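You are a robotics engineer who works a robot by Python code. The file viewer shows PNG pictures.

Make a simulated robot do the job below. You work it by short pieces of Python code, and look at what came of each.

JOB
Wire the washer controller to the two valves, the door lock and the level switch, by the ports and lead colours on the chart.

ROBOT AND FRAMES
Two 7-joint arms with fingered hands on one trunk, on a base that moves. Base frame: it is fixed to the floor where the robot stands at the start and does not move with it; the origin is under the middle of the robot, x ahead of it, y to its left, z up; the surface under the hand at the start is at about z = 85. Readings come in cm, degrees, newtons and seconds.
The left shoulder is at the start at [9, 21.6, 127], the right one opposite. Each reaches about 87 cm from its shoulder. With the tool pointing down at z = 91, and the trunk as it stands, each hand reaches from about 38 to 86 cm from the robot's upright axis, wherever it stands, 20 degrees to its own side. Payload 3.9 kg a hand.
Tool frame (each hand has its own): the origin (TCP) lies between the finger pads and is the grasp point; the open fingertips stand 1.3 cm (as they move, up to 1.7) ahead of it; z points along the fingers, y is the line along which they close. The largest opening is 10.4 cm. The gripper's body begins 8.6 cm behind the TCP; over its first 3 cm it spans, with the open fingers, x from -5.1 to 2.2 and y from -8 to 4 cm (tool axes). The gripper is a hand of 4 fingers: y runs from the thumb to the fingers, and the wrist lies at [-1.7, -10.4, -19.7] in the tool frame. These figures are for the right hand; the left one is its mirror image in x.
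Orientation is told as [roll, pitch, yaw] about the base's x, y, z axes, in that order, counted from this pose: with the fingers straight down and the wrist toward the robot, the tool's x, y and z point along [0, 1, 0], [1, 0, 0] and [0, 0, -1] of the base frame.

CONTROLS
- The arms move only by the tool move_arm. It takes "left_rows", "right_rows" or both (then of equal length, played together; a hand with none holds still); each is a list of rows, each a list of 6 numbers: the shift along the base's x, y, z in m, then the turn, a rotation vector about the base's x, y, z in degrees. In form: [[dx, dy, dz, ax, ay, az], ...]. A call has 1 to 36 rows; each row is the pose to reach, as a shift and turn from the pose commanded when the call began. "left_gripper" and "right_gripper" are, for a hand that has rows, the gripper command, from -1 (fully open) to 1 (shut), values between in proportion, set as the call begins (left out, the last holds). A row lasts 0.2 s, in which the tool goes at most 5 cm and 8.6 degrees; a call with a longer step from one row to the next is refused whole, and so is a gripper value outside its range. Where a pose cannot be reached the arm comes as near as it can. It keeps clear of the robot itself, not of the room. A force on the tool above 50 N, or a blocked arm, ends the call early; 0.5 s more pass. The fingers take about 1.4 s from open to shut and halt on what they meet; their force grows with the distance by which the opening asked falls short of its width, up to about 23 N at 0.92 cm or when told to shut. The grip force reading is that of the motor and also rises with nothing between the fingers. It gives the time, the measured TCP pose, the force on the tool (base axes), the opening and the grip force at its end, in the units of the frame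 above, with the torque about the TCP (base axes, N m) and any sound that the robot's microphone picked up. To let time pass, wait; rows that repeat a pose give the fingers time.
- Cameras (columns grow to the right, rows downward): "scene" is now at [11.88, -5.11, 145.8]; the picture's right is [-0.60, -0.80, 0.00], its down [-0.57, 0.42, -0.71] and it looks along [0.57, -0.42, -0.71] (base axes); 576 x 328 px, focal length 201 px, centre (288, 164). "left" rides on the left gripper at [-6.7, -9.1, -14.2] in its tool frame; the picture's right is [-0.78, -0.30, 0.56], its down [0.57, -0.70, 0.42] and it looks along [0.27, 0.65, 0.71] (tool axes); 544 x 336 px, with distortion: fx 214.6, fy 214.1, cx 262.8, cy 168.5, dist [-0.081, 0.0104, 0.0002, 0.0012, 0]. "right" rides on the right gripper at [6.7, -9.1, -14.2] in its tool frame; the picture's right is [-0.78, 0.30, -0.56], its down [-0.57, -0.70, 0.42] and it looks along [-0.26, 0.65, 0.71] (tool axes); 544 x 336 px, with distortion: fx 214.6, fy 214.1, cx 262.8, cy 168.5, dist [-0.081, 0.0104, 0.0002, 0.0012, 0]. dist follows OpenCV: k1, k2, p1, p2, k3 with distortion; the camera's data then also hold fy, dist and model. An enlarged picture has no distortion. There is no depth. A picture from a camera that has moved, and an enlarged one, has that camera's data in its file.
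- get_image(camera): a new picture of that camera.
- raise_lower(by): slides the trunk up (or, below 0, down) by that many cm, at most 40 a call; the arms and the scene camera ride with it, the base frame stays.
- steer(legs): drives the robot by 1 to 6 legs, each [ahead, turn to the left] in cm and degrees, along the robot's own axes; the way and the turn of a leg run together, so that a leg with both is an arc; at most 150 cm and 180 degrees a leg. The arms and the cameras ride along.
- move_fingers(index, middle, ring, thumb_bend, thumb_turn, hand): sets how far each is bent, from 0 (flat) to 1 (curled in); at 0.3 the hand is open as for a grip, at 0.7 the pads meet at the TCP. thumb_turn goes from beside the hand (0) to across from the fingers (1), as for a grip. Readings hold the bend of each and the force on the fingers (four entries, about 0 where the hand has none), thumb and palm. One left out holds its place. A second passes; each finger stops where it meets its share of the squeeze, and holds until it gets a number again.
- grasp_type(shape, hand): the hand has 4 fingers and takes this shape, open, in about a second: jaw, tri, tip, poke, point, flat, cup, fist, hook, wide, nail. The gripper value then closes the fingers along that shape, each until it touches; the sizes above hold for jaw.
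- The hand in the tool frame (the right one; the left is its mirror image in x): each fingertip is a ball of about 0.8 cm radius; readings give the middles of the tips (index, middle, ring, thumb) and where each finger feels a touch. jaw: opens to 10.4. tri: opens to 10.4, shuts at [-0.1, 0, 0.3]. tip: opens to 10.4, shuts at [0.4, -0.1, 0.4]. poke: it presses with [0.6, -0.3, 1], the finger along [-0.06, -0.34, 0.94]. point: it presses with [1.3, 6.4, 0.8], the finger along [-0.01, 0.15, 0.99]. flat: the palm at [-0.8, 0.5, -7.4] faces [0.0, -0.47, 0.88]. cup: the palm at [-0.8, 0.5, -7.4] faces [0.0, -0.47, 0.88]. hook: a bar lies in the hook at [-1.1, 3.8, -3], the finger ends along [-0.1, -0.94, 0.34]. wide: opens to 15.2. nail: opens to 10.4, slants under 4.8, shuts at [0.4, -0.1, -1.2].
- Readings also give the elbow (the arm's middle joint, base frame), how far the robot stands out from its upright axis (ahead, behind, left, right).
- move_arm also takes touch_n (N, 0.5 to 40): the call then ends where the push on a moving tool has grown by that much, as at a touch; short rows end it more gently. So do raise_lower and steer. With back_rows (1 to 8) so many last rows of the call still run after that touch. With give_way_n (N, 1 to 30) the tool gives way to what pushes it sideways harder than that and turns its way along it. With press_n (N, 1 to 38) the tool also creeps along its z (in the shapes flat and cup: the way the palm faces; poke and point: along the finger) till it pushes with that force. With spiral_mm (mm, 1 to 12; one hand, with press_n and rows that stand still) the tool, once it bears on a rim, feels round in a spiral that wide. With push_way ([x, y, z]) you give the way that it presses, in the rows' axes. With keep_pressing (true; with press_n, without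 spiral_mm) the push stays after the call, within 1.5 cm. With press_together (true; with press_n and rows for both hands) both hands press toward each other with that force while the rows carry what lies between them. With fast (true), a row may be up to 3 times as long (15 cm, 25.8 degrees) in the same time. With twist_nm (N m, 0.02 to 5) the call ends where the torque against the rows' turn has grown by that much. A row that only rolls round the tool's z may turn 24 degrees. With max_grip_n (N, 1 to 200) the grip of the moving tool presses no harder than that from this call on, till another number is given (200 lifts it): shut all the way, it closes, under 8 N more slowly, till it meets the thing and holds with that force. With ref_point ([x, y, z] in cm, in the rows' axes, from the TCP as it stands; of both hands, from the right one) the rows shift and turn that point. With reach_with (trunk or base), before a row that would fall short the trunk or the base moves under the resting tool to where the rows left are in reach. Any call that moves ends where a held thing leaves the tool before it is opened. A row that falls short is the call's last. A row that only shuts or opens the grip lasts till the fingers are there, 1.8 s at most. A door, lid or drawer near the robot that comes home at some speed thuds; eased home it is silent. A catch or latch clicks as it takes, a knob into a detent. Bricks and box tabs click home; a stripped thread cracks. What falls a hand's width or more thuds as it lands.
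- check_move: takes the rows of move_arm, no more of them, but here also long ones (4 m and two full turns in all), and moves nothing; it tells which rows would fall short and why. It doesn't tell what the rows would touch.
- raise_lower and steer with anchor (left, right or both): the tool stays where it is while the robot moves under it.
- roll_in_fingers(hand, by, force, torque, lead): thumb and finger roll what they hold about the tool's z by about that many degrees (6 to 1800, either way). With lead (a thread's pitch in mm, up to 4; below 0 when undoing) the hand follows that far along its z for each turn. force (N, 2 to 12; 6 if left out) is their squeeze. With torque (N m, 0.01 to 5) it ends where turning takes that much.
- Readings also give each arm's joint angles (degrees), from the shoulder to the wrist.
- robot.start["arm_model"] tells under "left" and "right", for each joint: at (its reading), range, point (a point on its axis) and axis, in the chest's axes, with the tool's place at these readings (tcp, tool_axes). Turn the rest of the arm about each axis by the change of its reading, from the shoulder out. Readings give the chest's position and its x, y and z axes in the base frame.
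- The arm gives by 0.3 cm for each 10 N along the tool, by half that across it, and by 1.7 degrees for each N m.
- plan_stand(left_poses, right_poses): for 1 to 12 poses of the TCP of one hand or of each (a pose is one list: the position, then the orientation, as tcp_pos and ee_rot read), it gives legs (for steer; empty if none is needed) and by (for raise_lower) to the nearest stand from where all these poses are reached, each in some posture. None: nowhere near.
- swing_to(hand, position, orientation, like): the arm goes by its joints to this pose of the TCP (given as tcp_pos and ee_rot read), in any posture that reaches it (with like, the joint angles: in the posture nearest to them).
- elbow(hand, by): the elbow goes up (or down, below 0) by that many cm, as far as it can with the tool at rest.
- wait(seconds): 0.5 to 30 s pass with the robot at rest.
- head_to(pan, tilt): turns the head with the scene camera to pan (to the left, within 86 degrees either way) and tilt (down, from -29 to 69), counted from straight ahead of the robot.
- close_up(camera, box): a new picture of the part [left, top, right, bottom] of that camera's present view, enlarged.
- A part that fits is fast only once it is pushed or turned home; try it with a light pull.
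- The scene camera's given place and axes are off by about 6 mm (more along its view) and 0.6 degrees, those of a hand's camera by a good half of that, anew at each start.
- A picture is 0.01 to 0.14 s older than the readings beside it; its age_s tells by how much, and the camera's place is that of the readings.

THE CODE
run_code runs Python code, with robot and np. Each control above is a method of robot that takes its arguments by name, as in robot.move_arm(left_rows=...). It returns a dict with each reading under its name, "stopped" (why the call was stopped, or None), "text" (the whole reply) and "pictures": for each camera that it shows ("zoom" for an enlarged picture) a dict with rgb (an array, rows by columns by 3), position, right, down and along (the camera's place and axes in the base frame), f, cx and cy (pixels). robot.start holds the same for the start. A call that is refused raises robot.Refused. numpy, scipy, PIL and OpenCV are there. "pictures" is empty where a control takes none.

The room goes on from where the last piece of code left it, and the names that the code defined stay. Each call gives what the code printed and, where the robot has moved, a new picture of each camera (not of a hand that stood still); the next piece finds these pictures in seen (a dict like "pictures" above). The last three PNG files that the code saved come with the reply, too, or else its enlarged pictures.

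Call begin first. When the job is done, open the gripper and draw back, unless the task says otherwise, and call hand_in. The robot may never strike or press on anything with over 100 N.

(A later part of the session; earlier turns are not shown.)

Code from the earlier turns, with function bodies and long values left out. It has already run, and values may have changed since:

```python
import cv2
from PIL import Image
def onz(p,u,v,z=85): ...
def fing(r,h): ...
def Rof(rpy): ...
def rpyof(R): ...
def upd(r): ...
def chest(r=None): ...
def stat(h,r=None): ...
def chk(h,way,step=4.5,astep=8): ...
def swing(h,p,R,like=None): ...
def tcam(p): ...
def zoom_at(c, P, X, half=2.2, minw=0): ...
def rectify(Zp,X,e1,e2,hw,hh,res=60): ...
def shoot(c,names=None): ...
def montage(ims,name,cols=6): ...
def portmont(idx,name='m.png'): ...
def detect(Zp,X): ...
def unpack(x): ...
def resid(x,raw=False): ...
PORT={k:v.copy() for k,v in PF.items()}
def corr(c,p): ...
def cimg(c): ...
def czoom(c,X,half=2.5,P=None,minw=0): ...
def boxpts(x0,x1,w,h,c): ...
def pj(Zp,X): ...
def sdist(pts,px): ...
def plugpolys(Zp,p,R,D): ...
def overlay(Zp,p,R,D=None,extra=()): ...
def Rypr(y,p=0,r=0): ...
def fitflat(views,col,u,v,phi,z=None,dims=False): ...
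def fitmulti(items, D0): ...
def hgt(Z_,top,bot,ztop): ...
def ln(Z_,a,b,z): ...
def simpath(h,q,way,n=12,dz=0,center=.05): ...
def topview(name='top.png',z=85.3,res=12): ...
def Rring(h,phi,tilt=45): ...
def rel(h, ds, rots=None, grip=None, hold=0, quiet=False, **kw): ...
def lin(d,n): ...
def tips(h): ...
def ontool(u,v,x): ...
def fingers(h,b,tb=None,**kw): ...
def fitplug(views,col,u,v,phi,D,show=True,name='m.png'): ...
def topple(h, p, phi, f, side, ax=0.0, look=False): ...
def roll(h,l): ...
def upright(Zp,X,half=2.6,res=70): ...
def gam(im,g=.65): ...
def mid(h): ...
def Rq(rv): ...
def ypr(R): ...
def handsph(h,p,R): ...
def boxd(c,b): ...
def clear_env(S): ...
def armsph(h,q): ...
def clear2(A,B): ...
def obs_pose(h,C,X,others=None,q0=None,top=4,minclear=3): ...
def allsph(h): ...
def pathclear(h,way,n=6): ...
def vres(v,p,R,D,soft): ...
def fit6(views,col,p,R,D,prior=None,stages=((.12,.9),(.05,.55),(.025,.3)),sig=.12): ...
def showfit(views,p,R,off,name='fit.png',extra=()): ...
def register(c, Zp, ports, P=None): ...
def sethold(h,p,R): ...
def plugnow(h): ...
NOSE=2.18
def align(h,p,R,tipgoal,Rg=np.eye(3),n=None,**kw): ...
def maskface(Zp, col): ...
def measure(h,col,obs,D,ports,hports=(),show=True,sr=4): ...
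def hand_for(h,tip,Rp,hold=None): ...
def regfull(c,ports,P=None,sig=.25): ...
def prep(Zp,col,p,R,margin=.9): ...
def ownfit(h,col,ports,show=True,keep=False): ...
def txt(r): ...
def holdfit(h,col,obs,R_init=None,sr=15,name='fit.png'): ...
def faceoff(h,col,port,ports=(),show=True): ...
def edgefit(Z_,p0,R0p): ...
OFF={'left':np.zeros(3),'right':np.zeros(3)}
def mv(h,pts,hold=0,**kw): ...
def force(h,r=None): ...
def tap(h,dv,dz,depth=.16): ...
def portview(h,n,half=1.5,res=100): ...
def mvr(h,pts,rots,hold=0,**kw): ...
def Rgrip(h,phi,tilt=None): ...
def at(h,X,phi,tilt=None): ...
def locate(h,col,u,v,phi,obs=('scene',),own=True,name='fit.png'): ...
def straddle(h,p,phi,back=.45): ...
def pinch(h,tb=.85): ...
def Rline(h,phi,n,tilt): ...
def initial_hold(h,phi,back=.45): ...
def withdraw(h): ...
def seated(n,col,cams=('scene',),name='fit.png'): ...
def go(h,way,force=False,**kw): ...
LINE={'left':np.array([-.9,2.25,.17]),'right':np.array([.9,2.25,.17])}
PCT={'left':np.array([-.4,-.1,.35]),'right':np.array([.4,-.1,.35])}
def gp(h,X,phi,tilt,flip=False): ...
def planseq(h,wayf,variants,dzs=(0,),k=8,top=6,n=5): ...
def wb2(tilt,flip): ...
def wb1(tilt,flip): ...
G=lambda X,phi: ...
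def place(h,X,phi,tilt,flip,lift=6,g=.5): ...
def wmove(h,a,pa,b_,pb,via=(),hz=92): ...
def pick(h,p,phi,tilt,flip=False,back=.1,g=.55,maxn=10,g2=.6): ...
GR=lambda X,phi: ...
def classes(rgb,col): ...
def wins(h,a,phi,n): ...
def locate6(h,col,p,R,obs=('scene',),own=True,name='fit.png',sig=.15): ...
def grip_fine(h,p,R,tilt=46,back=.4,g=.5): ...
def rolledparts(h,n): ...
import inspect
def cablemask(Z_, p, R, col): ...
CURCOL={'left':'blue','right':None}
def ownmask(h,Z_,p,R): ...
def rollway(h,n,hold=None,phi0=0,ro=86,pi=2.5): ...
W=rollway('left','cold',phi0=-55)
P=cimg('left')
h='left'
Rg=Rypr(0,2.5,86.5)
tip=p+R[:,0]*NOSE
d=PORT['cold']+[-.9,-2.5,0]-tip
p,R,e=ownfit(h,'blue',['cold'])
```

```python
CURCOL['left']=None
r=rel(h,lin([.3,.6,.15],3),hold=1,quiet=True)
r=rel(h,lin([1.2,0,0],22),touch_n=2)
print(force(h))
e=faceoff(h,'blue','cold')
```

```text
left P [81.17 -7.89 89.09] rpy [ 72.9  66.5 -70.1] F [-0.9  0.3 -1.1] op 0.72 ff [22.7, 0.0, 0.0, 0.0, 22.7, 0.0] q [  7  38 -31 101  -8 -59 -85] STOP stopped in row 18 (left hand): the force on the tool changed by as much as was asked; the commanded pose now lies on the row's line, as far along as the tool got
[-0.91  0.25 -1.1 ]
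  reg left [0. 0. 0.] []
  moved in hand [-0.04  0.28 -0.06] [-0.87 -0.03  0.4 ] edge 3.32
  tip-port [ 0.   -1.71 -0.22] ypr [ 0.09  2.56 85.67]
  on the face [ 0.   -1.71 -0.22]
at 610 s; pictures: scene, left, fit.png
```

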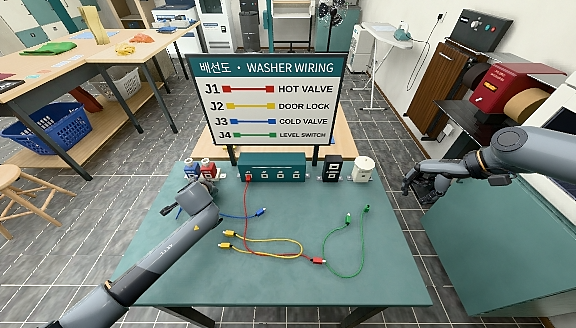

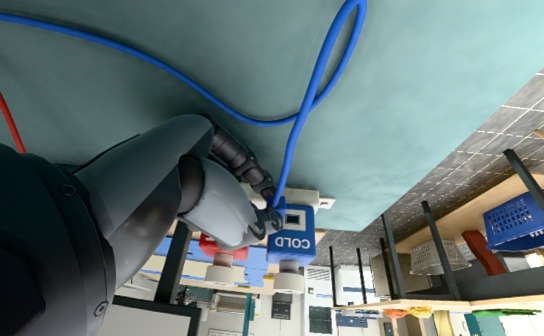

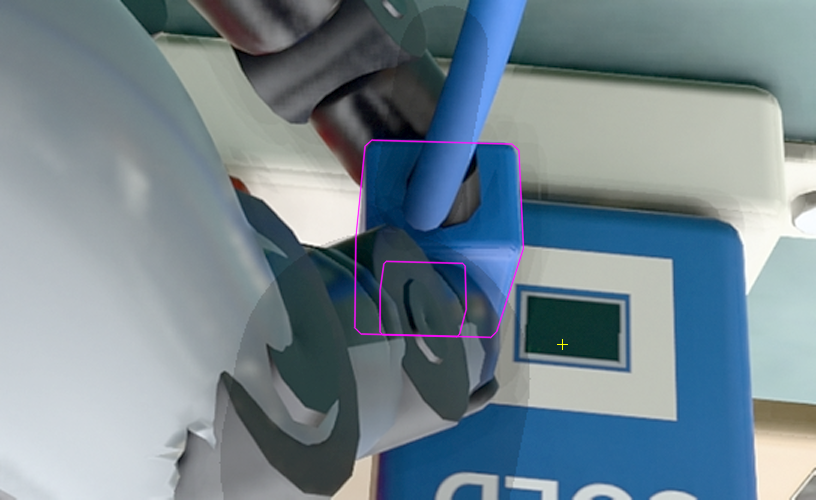

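```python
_detect=detect
def detect2(Zp,X):
    res=60;im=rectify(Zp,X,[0,-1,0],[0,0,-1],1.5,1.3,res);g=cv2.GaussianBlur(im.min(axis=2).astype('float32'),(0,0),1.0)
    t=np.ones((76,88),'float32');h_,w_=t.shape
    t[h_//2-28:h_//2+28,w_//2-40:w_//2+40]=0.6;t[h_//2-22:h_//2+22,w_//2-34:w_//2+34]=0;t=cv2.GaussianBlur(t,(0,0),1.5)
    m=cv2.matchTemplate(g,t,cv2.TM_CCOEFF_NORMED);_,sc,_,(x,y)=cv2.minMaxLoc(m)
    def sub(a,b,c): return 0.5*(a-c)/(a-2*b+c) if a-2*b+c!=0 else 0
    dx=sub(m[y,x-1],m[y,x],m[y,x+1]) if 0<x<m.shape[1]-1 else 0;dy=sub(m[y-1,x],m[y,x],m[y+1,x]) if 0<y<m.shape[0]-1 else 0
    a=(x+dx+w_/2)/res-1.5;b=(y+dy+h_/2)/res-1.3
    return np.array(X)+np.array([0,-a,-b]),sc
def detect(Zp,X):
    a=_detect(Zp,X)
    if a[1]>=.88: return a
    b=detect2(Zp,X);print('   detect2',b[0]-X,round(b[1],2),'full',a[0]-X,round(a[1],2));return b[0],b[1]+.05
e=faceoff(h,'blue','cold')
```

```text
detect2 [ 0.    0.11 -0.23] 0.88 full [ 0.    0.18 -0.24] 0.84
  reg left [ 0.08 -0.08  0.17] [('cold', [0.1, -0.1, 0.19])]
  moved in hand [-0.04  0.28 -0.06] [-0.99 -0.04  0.46] edge 3.32
  tip-port [ 0.08 -1.79 -0.05] ypr [ 0.14  2.55 85.54]
  on the face [ 0.   -1.79 -0.02]
at 610 s; pictures: fit.png
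```

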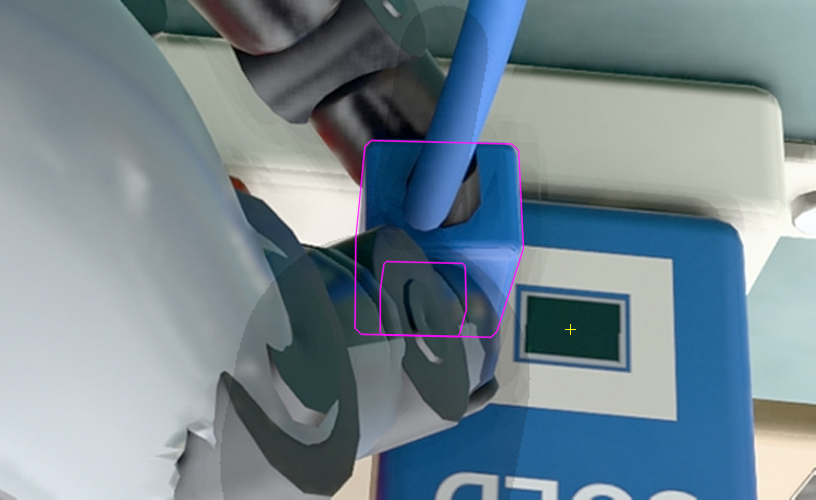

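```python
OFF[h]=np.array([0,-1.82,-0.02])
mv(h,[[-.2,-1.82,-.02],[-.35,-1.82,-.02],[-.35,-1.2,0],[-.35,-.6,0],[-.35,0,0]],hold=4);print('free',force(h))
print(tap(h,0,0,.25))
```

```text
free [-0.2  -0.08 -0.06]
[-4.08  0.07 -0.19]
at 614 s; pictures: scene, left
```

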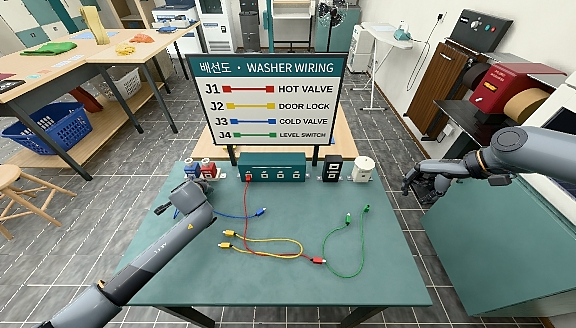

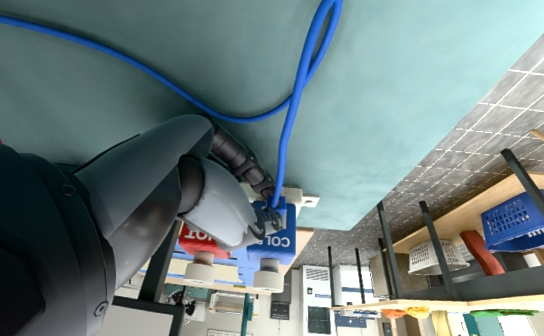

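```python
for dv,dz in [(0,.13),(0,-.13),(.13,0),(-.13,0)]:
    print((dv,dz),tap(h,dv,dz,.25))
```

```text
(0, 0.13) [-4.5  -0.62  0.24]
(0, -0.13) [-2.86 -0.66  0.79]
(0.13, 0) [-3.38 -0.53 -0.47]
(-0.13, 0) [-4.05 -0.04 -0.59]
at 623 s; pictures: scene
```

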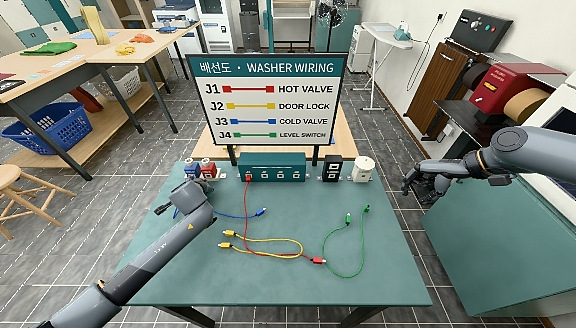

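```python
for dv,dz in [(.1,-.12),(0.05,-.25),(.22,-.12),(-.1,-.13)]:
    print((dv,dz),tap(h,dv,dz,.25))
```

```text
(0.1, -0.12) [-4.05 -0.65  0.61]
(0.05, -0.25) [-5.46  0.47 -0.4 ]
(0.22, -0.12) [-5.78 -1.19  0.17]
(-0.1, -0.13) [-4.8   0.17  0.75]
at 633 s; pictures: scene
```

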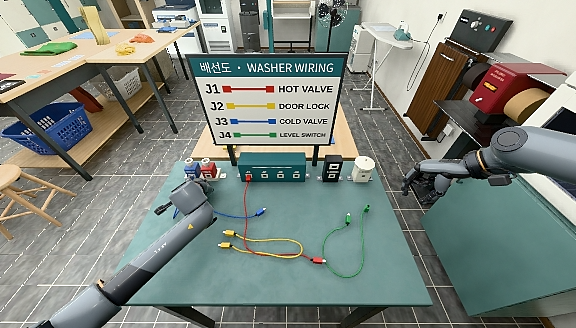

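```python
def pushin(h,dv,dz,ds,fmax=20):
    for d in ds:
        r=mv(h,[[d,dv,dz]],hold=2);f=force(h)
        print('d %.2f'%d,f.round(1),'op',r[h+'_opening'],'ff',r[h+'_finger forces'],r.get('heard'))
        if r.get('heard') or -f[0]>fmax or r['stopped']: break
    return r
tap(h,.03,-.04,.25)
r=pushin(h,.03,-.04,[.4,.55,.7],fmax=11)
p,R,e=ownfit(h,'blue',[])
```

```text
d 0.40 [-5.6 -0.3  0.4] op 0.66 ff [23.7, 0.0, 0.0, 0.0, 23.8, 0.0] None
d 0.55 [-7.6 -0.1  0.2] op 0.66 ff [24.0, 0.0, 0.0, 0.1, 24.0, 0.1] None
d 0.70 [-8.6 -0.6  0. ] op 0.66 ff [24.2, 0.0, 0.0, 0.0, 24.4, 0.1] None
  moved in hand [-0.09  0.05 -0.19] [ 0.4   0.02 -0.18] edge 2.99
  tip-port [84.02 -5.24 88.89] ypr [-0.25  2.62 86.83]
at 637 s; pictures: scene, fit.png
```

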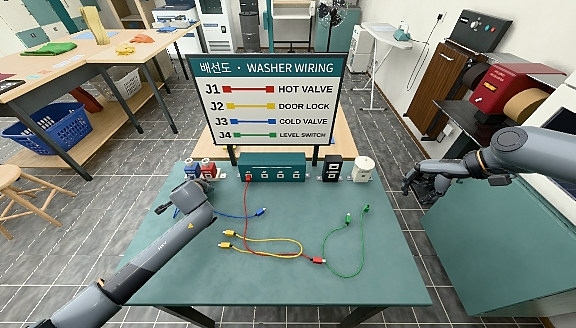

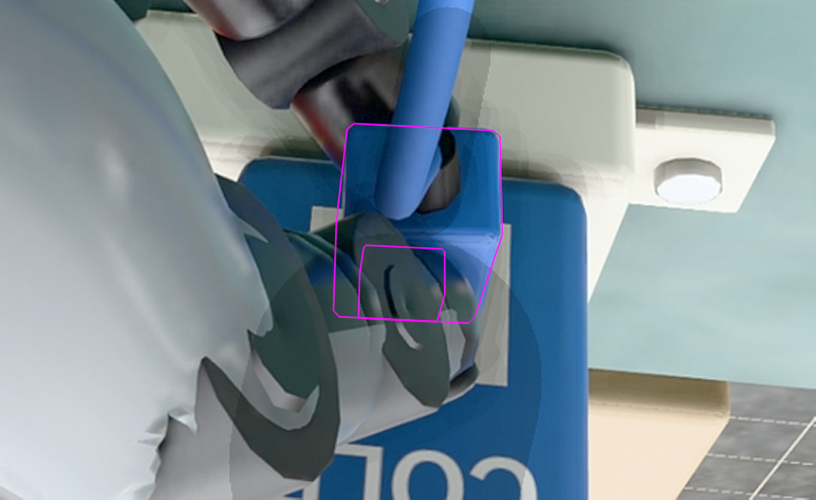

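```python
r=pushin(h,.03,-.04,[.9,1.1,1.3,1.5,1.7,1.85,2.0],fmax=18)
p,R,e=ownfit(h,'blue',[])
```

```text
d 0.90 [-11.1  -1.2   0.4] op 0.66 ff [24.7, 0.0, 0.1, 0.0, 24.7, 0.1] None
d 1.10 [-13.3  -0.9   1. ] op 0.7 ff [25.1, 0.0, 0.1, 0.1, 25.7, 0.0] None
d 1.30 [-15.9  -1.4   1.4] op 0.7 ff [25.6, 0.1, 0.0, 0.0, 26.3, 0.1] None
d 1.50 [-14.5  -1.1   0.3] op 0.7 ff [24.9, 0.1, 0.0, 0.0, 25.5, 0.0] snap
  moved in hand [-0.04  0.04 -0.08] [ 0.83  0.05 -0.39] edge 2.88
  tip-port [84.72 -5.21 88.86] ypr [-0.24  2.79 87.42]
at 640 s; pictures: scene, left, fit.png
```

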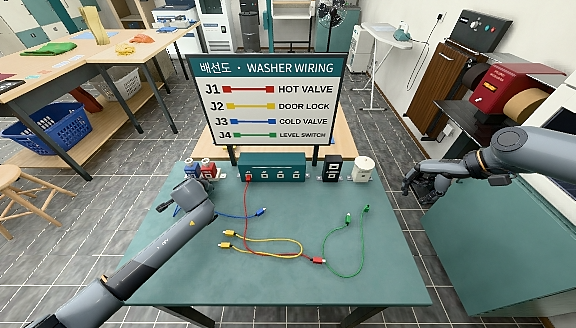

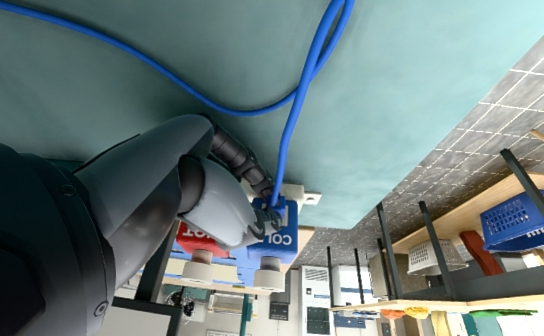

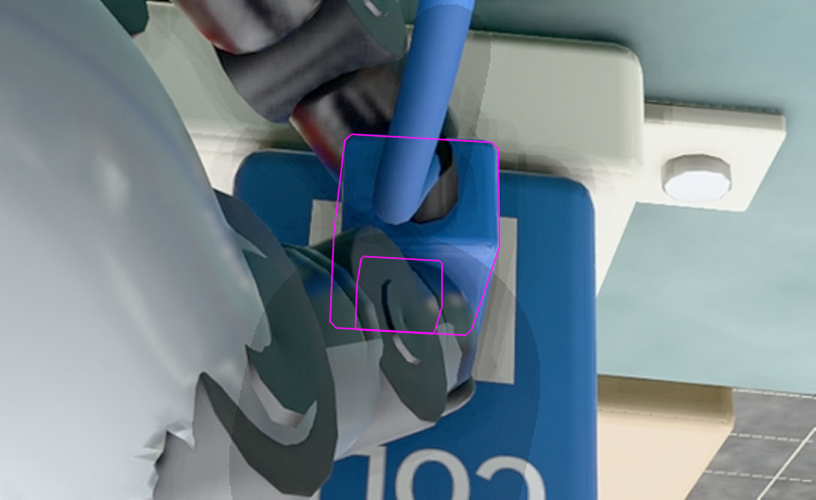

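```python
def pulltest(h,dv,dz,fpull=4.5):
    d=OFF[h][0];log=[]
    while d>-.1:
        f=force(h);d-=.25 if f[0]<-4 else .12
        r=mv(h,[[d,dv,dz]],hold=2);f=force(h);log.append((d,f[0]));print('d %.2f'%d,f.round(1),r.get('heard'))
        if f[0]>fpull: break
    L=np.array(log);ok=f[0]>fpull
    if ok:
        k=np.polyfit(L[-4:,1],L[-4:,0],1);d0=k[1];mv(h,[[d0,dv,dz]],hold=3);print('HOLDS; rest at %.2f'%d0,force(h))
    return ok
ok=pulltest(h,.03,-.04)
```

```text
d 1.25 [-9.4  0.9 -0.4] None
d 1.00 [-4.   0.9  0.6] None
d 0.88 [-1.4  1.  -1.2] None
d 0.76 [-1.   0.3 -0.9] None
d 0.64 [1.1 0.4 0.2] None
d 0.52 [3.8 0.  0.2] None
d 0.40 [5.9 0.2 0.3] None
HOLDS; rest at 0.71 [ 1.48 -0.84  0.16]
at 646 s; pictures: scene
```

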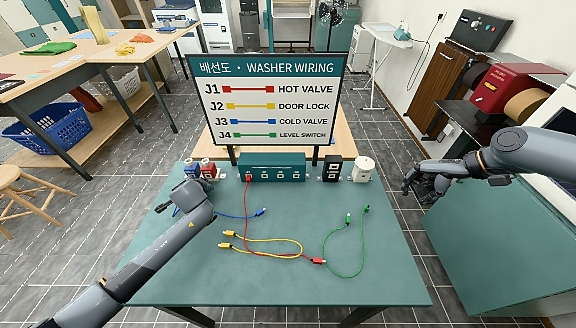

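```python
mv(h,[[.78,.03,-.04]],hold=1)
r=rel(h,[[0,0,0]]*6,grip=.68);fing(r,h)
withdraw(h)
seated('cold','blue',('left','scene'))
```

```text
left P [82.02 -6.06 89.16] rpy [ 72.9  66.5 -70.1] F [-0.4  0.2 -0. ] op 1.63 ff [0.0, 0.0, 0.0, 0.1, 0.0, 0.1] q [  8  40 -30  99  -5 -57 -86]  
  bend [0.64, 0.93, 0.95, 0.63, 1.0] tips [[-0.81, 1.55, 0.41], [1.12, -0.31, -4.57], [3.01, -0.63, -5.39], [0.09, -1.78, 0.3]] ff [0.0, 0.0, 0.0, 0.1, 0.0, 0.1]
left P [80.74 -9.32 89.26] rpy [ 72.9  66.5 -70.1] F [ 0.4  0.1 -0.4] op 1.63 ff [0.1, 0.0, 0.0, 0.0, 0.0, 0.0] q [  7  37 -32 102  -9 -60 -84]  
left P [76.86 -9.62 95.27] rpy [ 72.9  66.4 -70.3] F [-0.7  0.4  0.7] op 1.63 ff [0.0, 0.0, 0.0, 0.0, 0.0, 0.0] q [  2  42 -29 118  -6 -70 -86]
at 652 s; pictures: scene, left, fit.png
```

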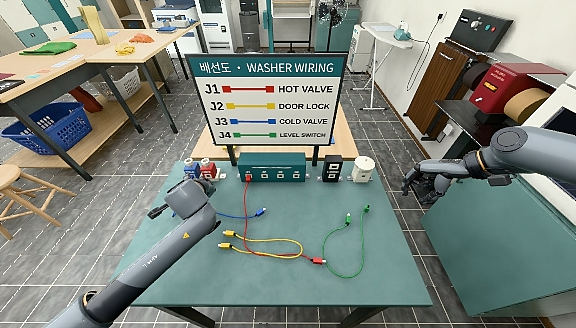

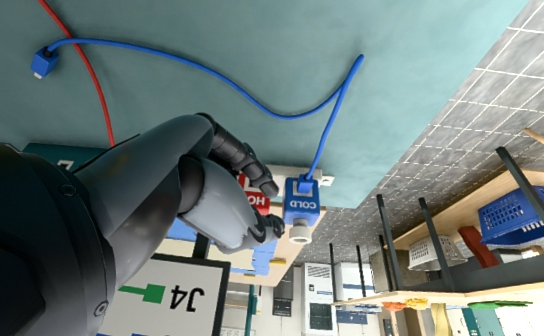

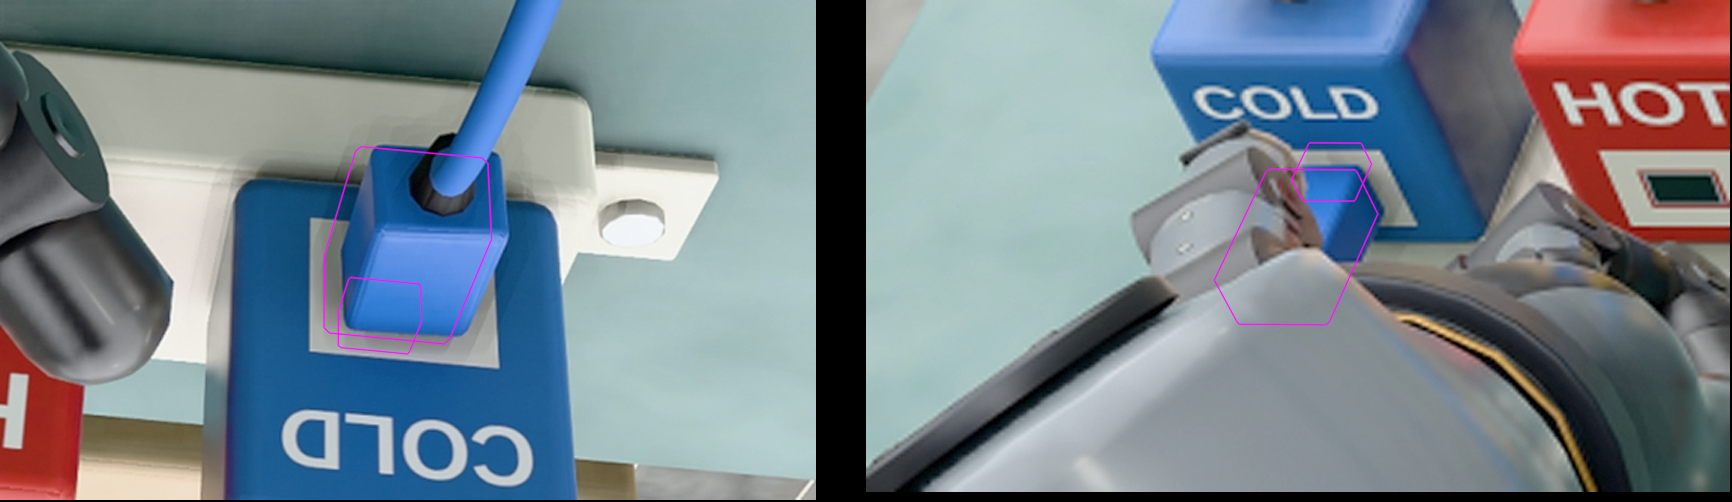

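```python
rel(h,lin([-5,0,7],4),quiet=True)
W=[gp('left',[68,2,103],-30,-15,True)];pathclear(h,W);chk(h,W)
W=[(np.array([68,-4,104.]),Rof([40,0,-100]))];pathclear(h,W)
print(rpyof(G([60,-30,90],-98)[1]),rpyof(GR([60,-30,90],-98)[1]))
```

```text
err 17.5 margin 0 hand-env 12.4 arm-env 22.3 other 55.3 q_end [ -45.  107.   26.  132.   53.  -76. -172.]
left hand would fall short: row 17, 18, 19, 20 (row 17: joint 2, 7 at its end (1 is at the shoulder); short by 0.7 cm and 8.0 degrees; another posture of the arm reaches the last pose; with reach_with the robot looks for a place from which the rows are in reach)
left fingertips at the last pose, as now bent (base frame): [[66.7, -16.0, 103.0], [63.2, -16.2, 107.3], [61.1, -15.7, 107.6], [64.6, -18.6, 102.9]]
err 0.0 margin 5 hand-env 12.2 arm-env 18.6 other 54.3 q_end [ -6.  49.  28. 118.  98. -87. -99.]
[-15.4    1.91  14.07] [ 15.4    1.91 -30.07]
at 653 s; pictures: scene, left
```

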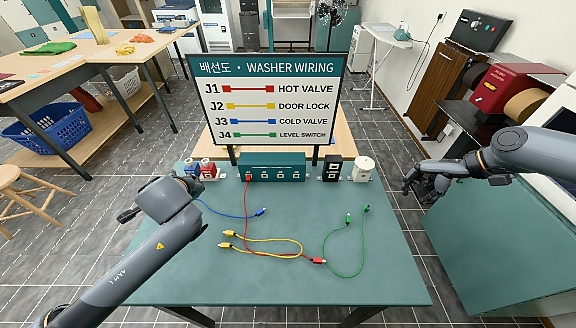

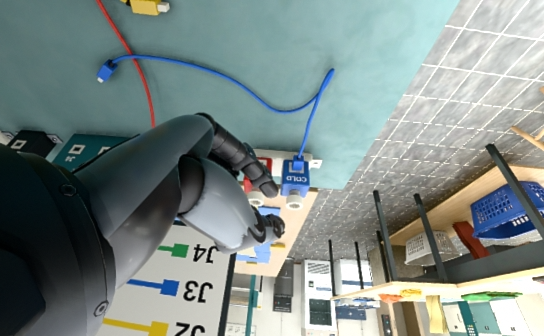

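```python
W=[(np.array([70,4,105.]),Rof([40,0,-90]))];pathclear(h,W);go(h,W,step=3.5,astep=7,hold=1)
topview();seated('cold','blue',('scene',))
```

```text
err 0.0 margin 7 hand-env 11.9 arm-env 18.8 other 55.5 q_end [ -4.  52.  31. 108.  96. -87. -99.]
left P [ 69.86   4.13 104.98] rpy [ 39.4  -0.1 -89.8] F [ 0.2  0.5 -0.1] op 1.63 ff [0.0, 0.1, 0.0, 0.0, 0.1, 0.1] q [  3  41  35 108  87 -98 -98]
at 656 s; pictures: scene, left, top.png, fit.png
```

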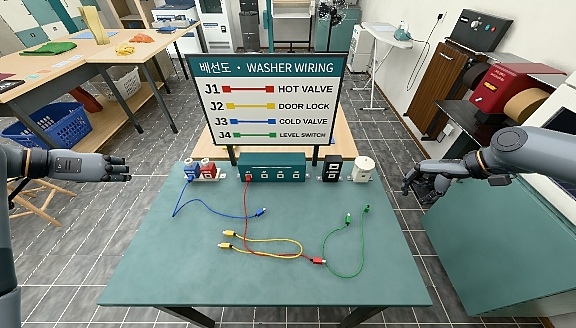

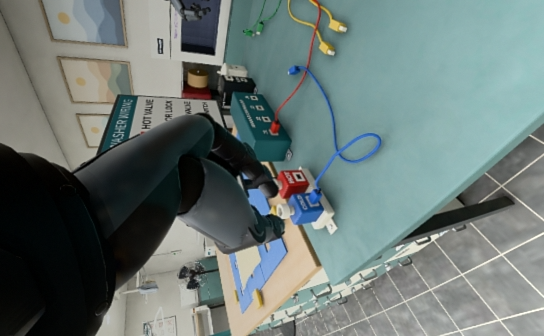

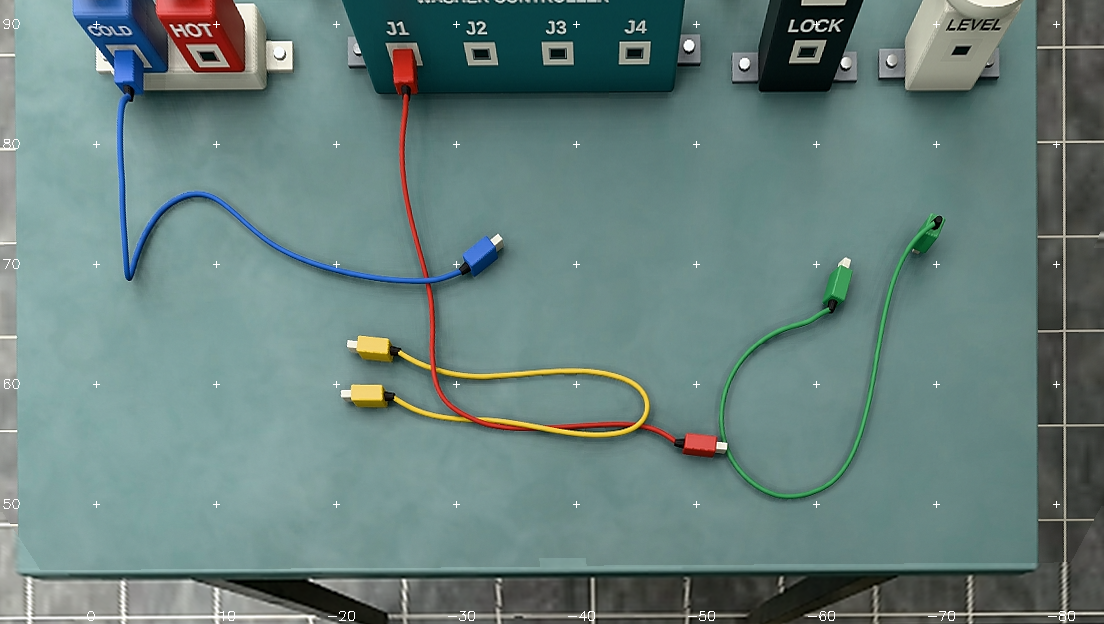

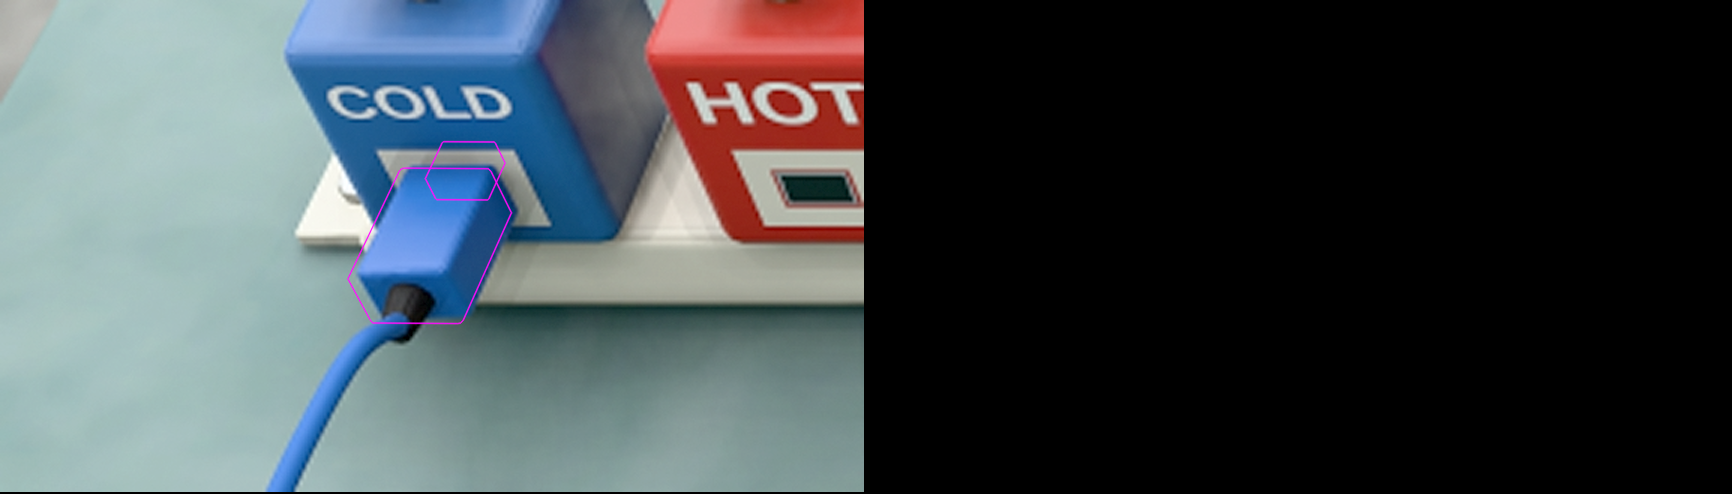

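```python
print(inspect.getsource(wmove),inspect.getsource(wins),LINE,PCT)
Z_=czoom('scene',[56,-40,85.3],13);Image.fromarray(gam(Z_['rgb'],.8)).resize((1400,int(1400*Z_['rgb'].shape[0]/Z_['rgb'].shape[1])),Image.LANCZOS).save('v.png')
p,ph=locate('left','red',54.6,-50.4,-98,own=False)
def wr(h,flip,tilt,pe):
    ph0=-98;pts=[([54.6,-50.4,86],ph0),([50,-49,88],ph0-20),([50,-42,96],ph0-70),([52,-28,98],ph0-140),([57,-14,94],(pe-360+ph0-140)/2),([60,-10,86],pe-360)]
    return [gp(h,X,f,tilt,flip) for X,f in pts]
for hh,fl in (('left',True),('right',True)):
    print(hh);o=planseq(hh,wr,[(hh,fl,t,pe) for t in (-15,10) for pe in (60,30)],dzs=(0,15),top=6)
```

```text
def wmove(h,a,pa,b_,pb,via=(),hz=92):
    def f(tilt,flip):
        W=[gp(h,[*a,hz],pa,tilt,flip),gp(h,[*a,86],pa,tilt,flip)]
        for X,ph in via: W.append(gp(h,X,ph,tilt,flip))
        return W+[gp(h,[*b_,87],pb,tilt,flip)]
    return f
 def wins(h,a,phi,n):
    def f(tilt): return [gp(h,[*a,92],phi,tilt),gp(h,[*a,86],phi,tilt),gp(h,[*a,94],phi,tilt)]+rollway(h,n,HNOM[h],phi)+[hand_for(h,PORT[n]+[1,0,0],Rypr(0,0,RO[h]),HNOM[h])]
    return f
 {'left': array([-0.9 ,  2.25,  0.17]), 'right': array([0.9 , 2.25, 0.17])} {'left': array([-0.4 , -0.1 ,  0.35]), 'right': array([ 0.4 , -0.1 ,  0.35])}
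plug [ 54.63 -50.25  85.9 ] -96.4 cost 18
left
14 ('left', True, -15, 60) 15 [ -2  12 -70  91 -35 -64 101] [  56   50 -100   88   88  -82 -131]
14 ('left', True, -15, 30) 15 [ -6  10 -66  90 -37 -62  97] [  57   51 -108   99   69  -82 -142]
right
at 656 s; pictures: v.png, fit.png
```

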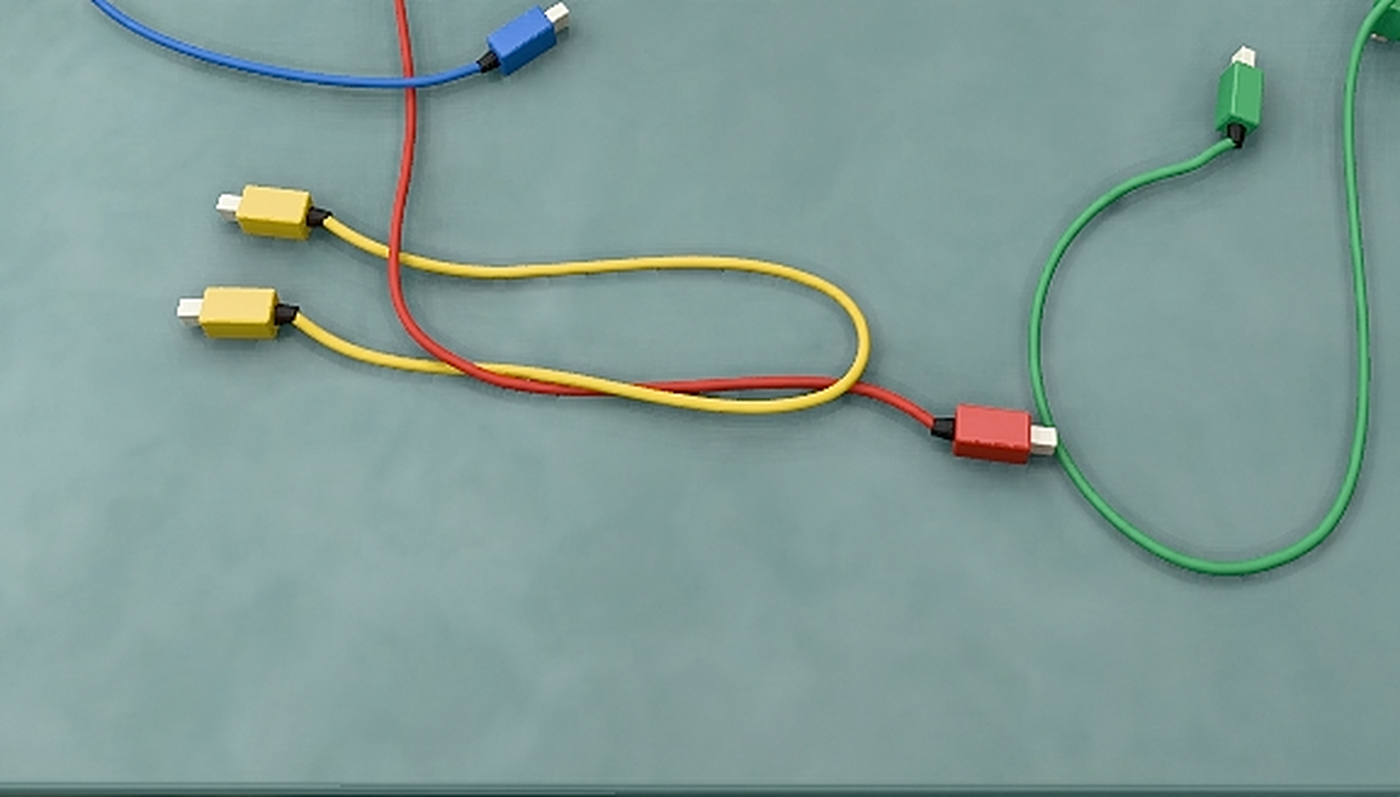

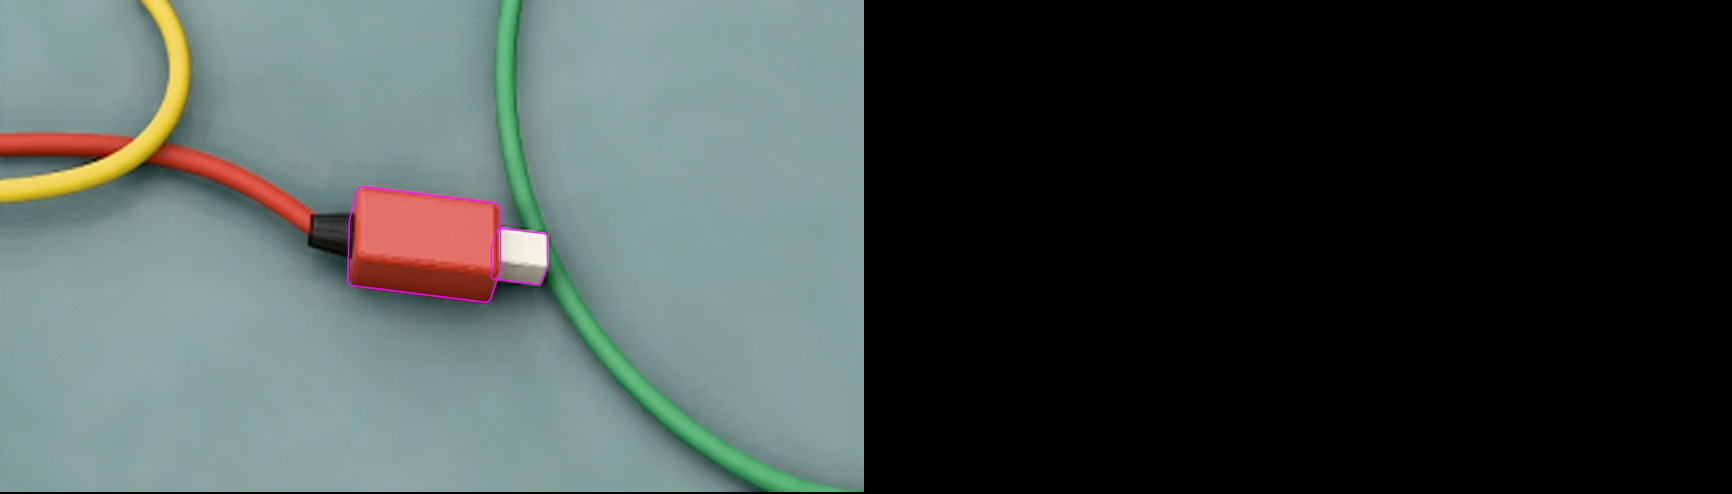

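```python
for a,phi in (([60,-10],30),([61,-12],10),([62,-12],0)):
    print(a,phi);o=planseq('left',wins('left',a,phi,'hot'),[(46,),(50,)],dzs=(0,15),top=4)
print('stage1');o=planseq('left',wr,[('left',True,t,pe) for t in (-25,-15,0) for pe in (30,10)],dzs=(10,15,20),top=8)
```

```text
[60, -10] 30
40 (50,) 15 [-10  73 -55  99 -94 -42 109] [ 45  41 -98  69  -5 -53 -22]
26 (46,) 15 [-38  11   1 100 -67  22  28] [ 43  41 -96  69  -5 -53 -23]
26 (50,) 15 [-39   9   0  99 -57  21  14] [ 42  40 -93  69  -7 -52 -25]
25 (46,) 15 [-39  27 -14 111   4   2 -31] [ 22  31 -59  65 -22 -49 -47]
[61, -12] 10
34 (50,) 15 [  18   81  -82   95 -112  -44  131] [  46   41 -101   70   -3  -53  -20]
32 (50,) 15 [-32  44 -21 101  -9  21 -14] [ 32  38 -77  67 -13 -51 -35]
31 (46,) 15 [-29  57 -28 109  26  14 -38] [ 20  29 -54  65 -24 -48 -50]
26 (50,) 15 [ -34   16    8  114   92  -41 -127] [ 11  13 -27  61 -39 -41 -68]
[62, -12] 0
37 (46,) 15 [-27  43 -14  91 -40  35  16] [ 45  41 -99  69  -4 -53 -21]
37 (50,) 15 [-27  45 -18  92 -28  34   3] [ 42  40 -93  69  -6 -52 -25]
31 (50,) 15 [ -28   16   13  108   93  -56 -130] [ 11  12 -26  61 -40 -40 -69]
30 (46,) 15 [ -28   18   11  110   89  -54 -124] [ 11  12 -27  61 -40 -40 -69]
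stage1
27 ('left', True, -25, 30) 20 [ -8  11 -62  81 -39 -44 105] [  57   42 -118   90   63  -75 -129]
24 ('left', True, -15, 10) 20 [ -3   9 -68  79 -39 -56 105] [  59   44 -122   95   57  -72 -147]
23 ('left', True, -15, 30) 20 [ -4   8 -67  79 -40 -56 104] [  57   43 -114   88   71  -75 -143]
22 ('left', True, -25, 10) 20 [-12   7 -58  81 -41 -41 100] [  57   44 -125   97   46  -73 -134]
17 ('left', True, -25, 10) 15 [ -9  13 -62  93 -34 -51  98] [  59   52 -121  107   45  -79 -136]
17 ('left', True, -25, 30) 15 [-10  13 -62  93 -34 -51  98] [  58   50 -113  102   61  -82 -129]
14 ('left', True, -15, 30) 15 [ -1  13 -71  91 -34 -65 102] [  59   51 -111   99   70  -80 -141]
14 ('left', True, -15, 10) 15 [-10   7 -63  90 -40 -60  94] [  58   54 -114  105   54  -81 -149]
at 656 s; pictures: none, as the robot has not moved
```

```python
r=upd(robot.raise_lower(by=20));stat('left');stat('right');print(chest()[0])
h='left'
p1,R1=G([54.6,-50.3,99],-96.4)
swing(h,p1,R1,like=[-3,12,-68,95,-39,-60,105])
```

```text
left P [ 69.8    4.05 124.94] rpy [ 39.4  -0.1 -89.8] F [ 0.2 -0.   0.1] op 1.63 ff [0.1, 0.1, 0.0, 0.1, 0.0, 0.0] q [  4  41  36 108  87 -98 -98]  
right P [ 66.28 -76.2  121.26] rpy [15.6  2.  38. ] F [-0.1 -0.1  0.1] op 2.62 ff [0.0, 0.0, 0.0, 0.1, 0.1, 0.1] q [ 13 107 -24 115 132 -45 -27]  
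[  7.11 -45.91 144.64]
left P [ 54.64 -49.78  99.28] rpy [-15.4   1.7  15.9] F [ 0.7 -0.2  0.8] op 1.63 ff [0.1, 0.0, 0.0, 0.1, 0.1, 0.0] q [ -7  10 -67 105 -36 -74  90]
at 663 s; pictures: scene, right, left
```

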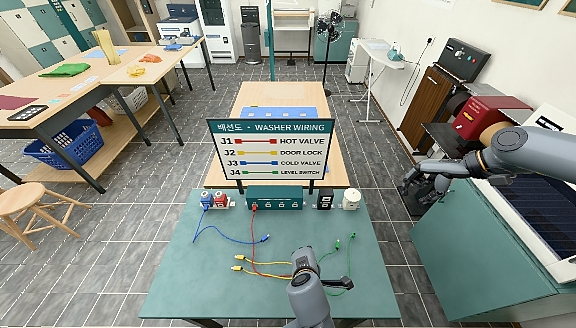

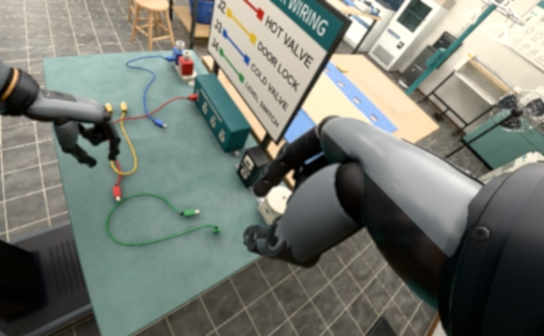

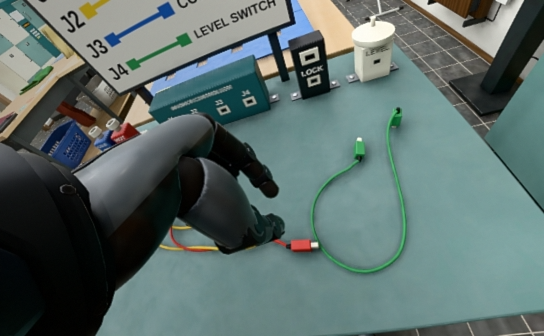

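```python
p,ph=locate('left','red',54.6,-50.3,-96.4,obs=(),own=True)
pp=(p+np.array([54.63,-50.25,85.9]))/2
go(h,[G([pp[0],pp[1],92],-96.4)],hold=1)
r=pick(h,pp,-96.4,-15,True,maxn=14)
```

```text
plug [ 54.73 -50.36  85.9 ] -95.9 cost 19
left P [ 54.49 -50.01  92.11] rpy [-15.2   1.9  15.4] F [-0.4 -0.6  0.3] op 1.63 ff [0.1, 0.0, 0.0, 0.0, 0.0, 0.0] q [ -6  10 -67  92 -38 -65  97]  
err [ 0.   -0.05 -0.13]
left P [ 54.85 -49.61  86.28] rpy [-15.7   2.   15.7] F [0.5 0.6 0.3] op 2.31 ff [0.0, 0.0, 0.0, 0.0, 0.3, 0.1] q [ -4   9 -67  79 -40 -56 106] STOP stopped in row 9 (left hand): the force on the tool changed by as much as was asked; the commanded pose now lies on the row's line, as far along as the tool got
tips z [86. 86.]
left P [ 54.85 -49.6   86.31] rpy [-15.7   2.   15.7] F [-0.1 -0.3  1. ] op 0.63 ff [13.0, 0.0, 0.0, 0.0, 14.4, 0.0] q [ -4   9 -67  79 -40 -56 106]  
  bend [0.69, 0.99, 1.0, 0.66, 1.0] tips [[-0.72, 0.75, 0.41], [1.19, -0.39, -5.47], [2.99, -0.7, -6.25], [0.22, -1.32, 0.18]] ff [13.0, 0.0, 0.0, 0.0, 14.4, 0.0]
at 673 s; pictures: scene, left, fit.png
```

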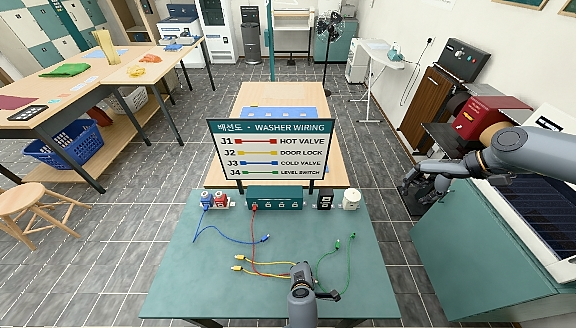

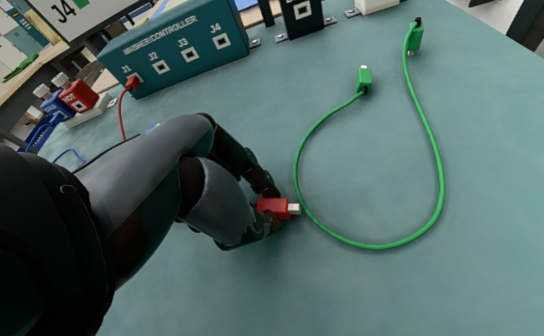

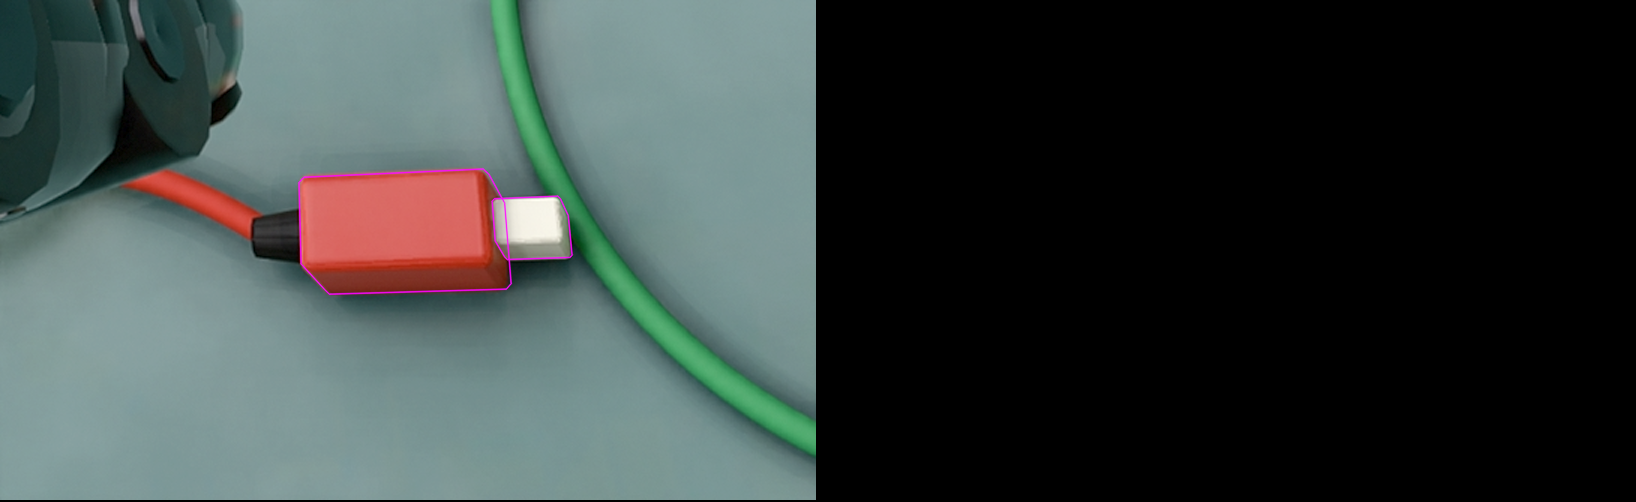

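```python
W=[G([53.5,-49.8,87],-100),G([49.5,-47.5,87.3],-120),G([46.5,-43,88],-145)]
pathclear(h,W);go(h,W,step=1.2,astep=5,hold=1)
Z_=czoom('right',[56,-36,85.3],20);Image.fromarray(gam(Z_['rgb'],.8)).resize((1100,int(1100*Z_['rgb'].shape[0]/Z_['rgb'].shape[1])),Image.LANCZOS).save('v.png')
```

```text
err 0.0 margin 32 hand-env 0.3 arm-env 14.7 other 30.5 q_end [  3.  41. -77. 105. -14. -33.  66.]
left P [ 46.88 -42.67  88.27] rpy [-15.2   2.1 -32.8] F [ 0.1 -0.1  0.8] op 0.63 ff [6.9, 0.1, 0.0, 0.0, 6.7, 0.1] q [  6  42 -80 105 -16 -33  71]
at 676 s; pictures: scene, left, v.png
```

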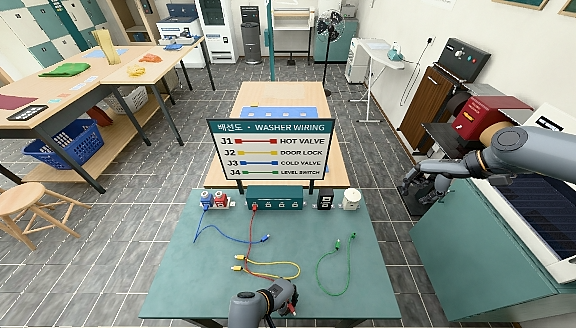

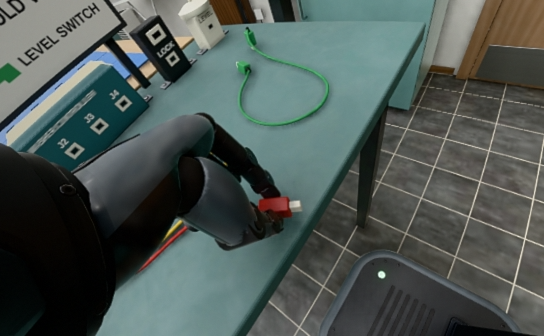

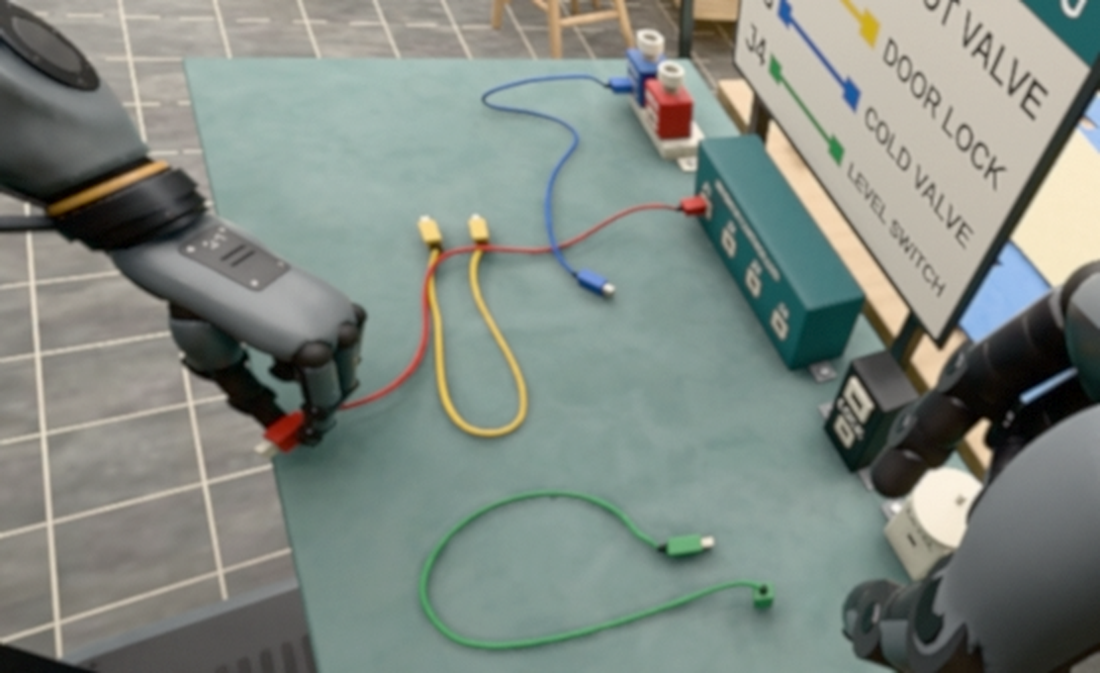

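```python
W=[G([47,-36,95],-170),G([47,-26,104],-205),G([48,-14,104],-250),G([52,-5,98],-295),G([57,-3,89],-330)]
o=pathclear(h,W);print(o[:,1].round());chk(h,W,step=4.5,astep=8)
o=planseq('left',wins('left',[57,-3],30,'hot'),[(46,),(50,)],dzs=(-5,0),top=4)
```

```text
err 11.5 margin 0 hand-env 3.1 arm-env 17.5 other 40.5 q_end [  53.   57. -104.   79. -111.   74.   14.]
[35. 32. 29. 26. 24. 21. 18. 15. 13.  7.  0.  0.  0.  6. 14. 21. 27. 32.
 36. 39. 40. 38. 37. 36. 36. 36. 37. 38. 39. 41.]
every row is in reach
left fingertips at the last pose, as now bent (base frame): [[53.5, -17.9, 89.0], [51.2, -20.6, 94.5], [49.7, -22.0, 94.7], [54.2, -20.2, 89.0]]
41 (50,) 0 [  -3   74  -68   85 -102  -51  126] [ 41  32 -97  53  -9 -46 -18]
38 (46,) 0 [ 12  78 -88  86 -94 -54 128] [ 41  32 -99  53  -8 -46 -17]
37 (46,) -5 [  5  87 -78  97 -94 -50 126] [ 45  41 -99  70  -4 -53 -21]
28 (46,) 0 [-35  12   8  86 -54  32  15] [ 40  32 -96  53  -9 -46 -19]
at 676 s; pictures: scene
```

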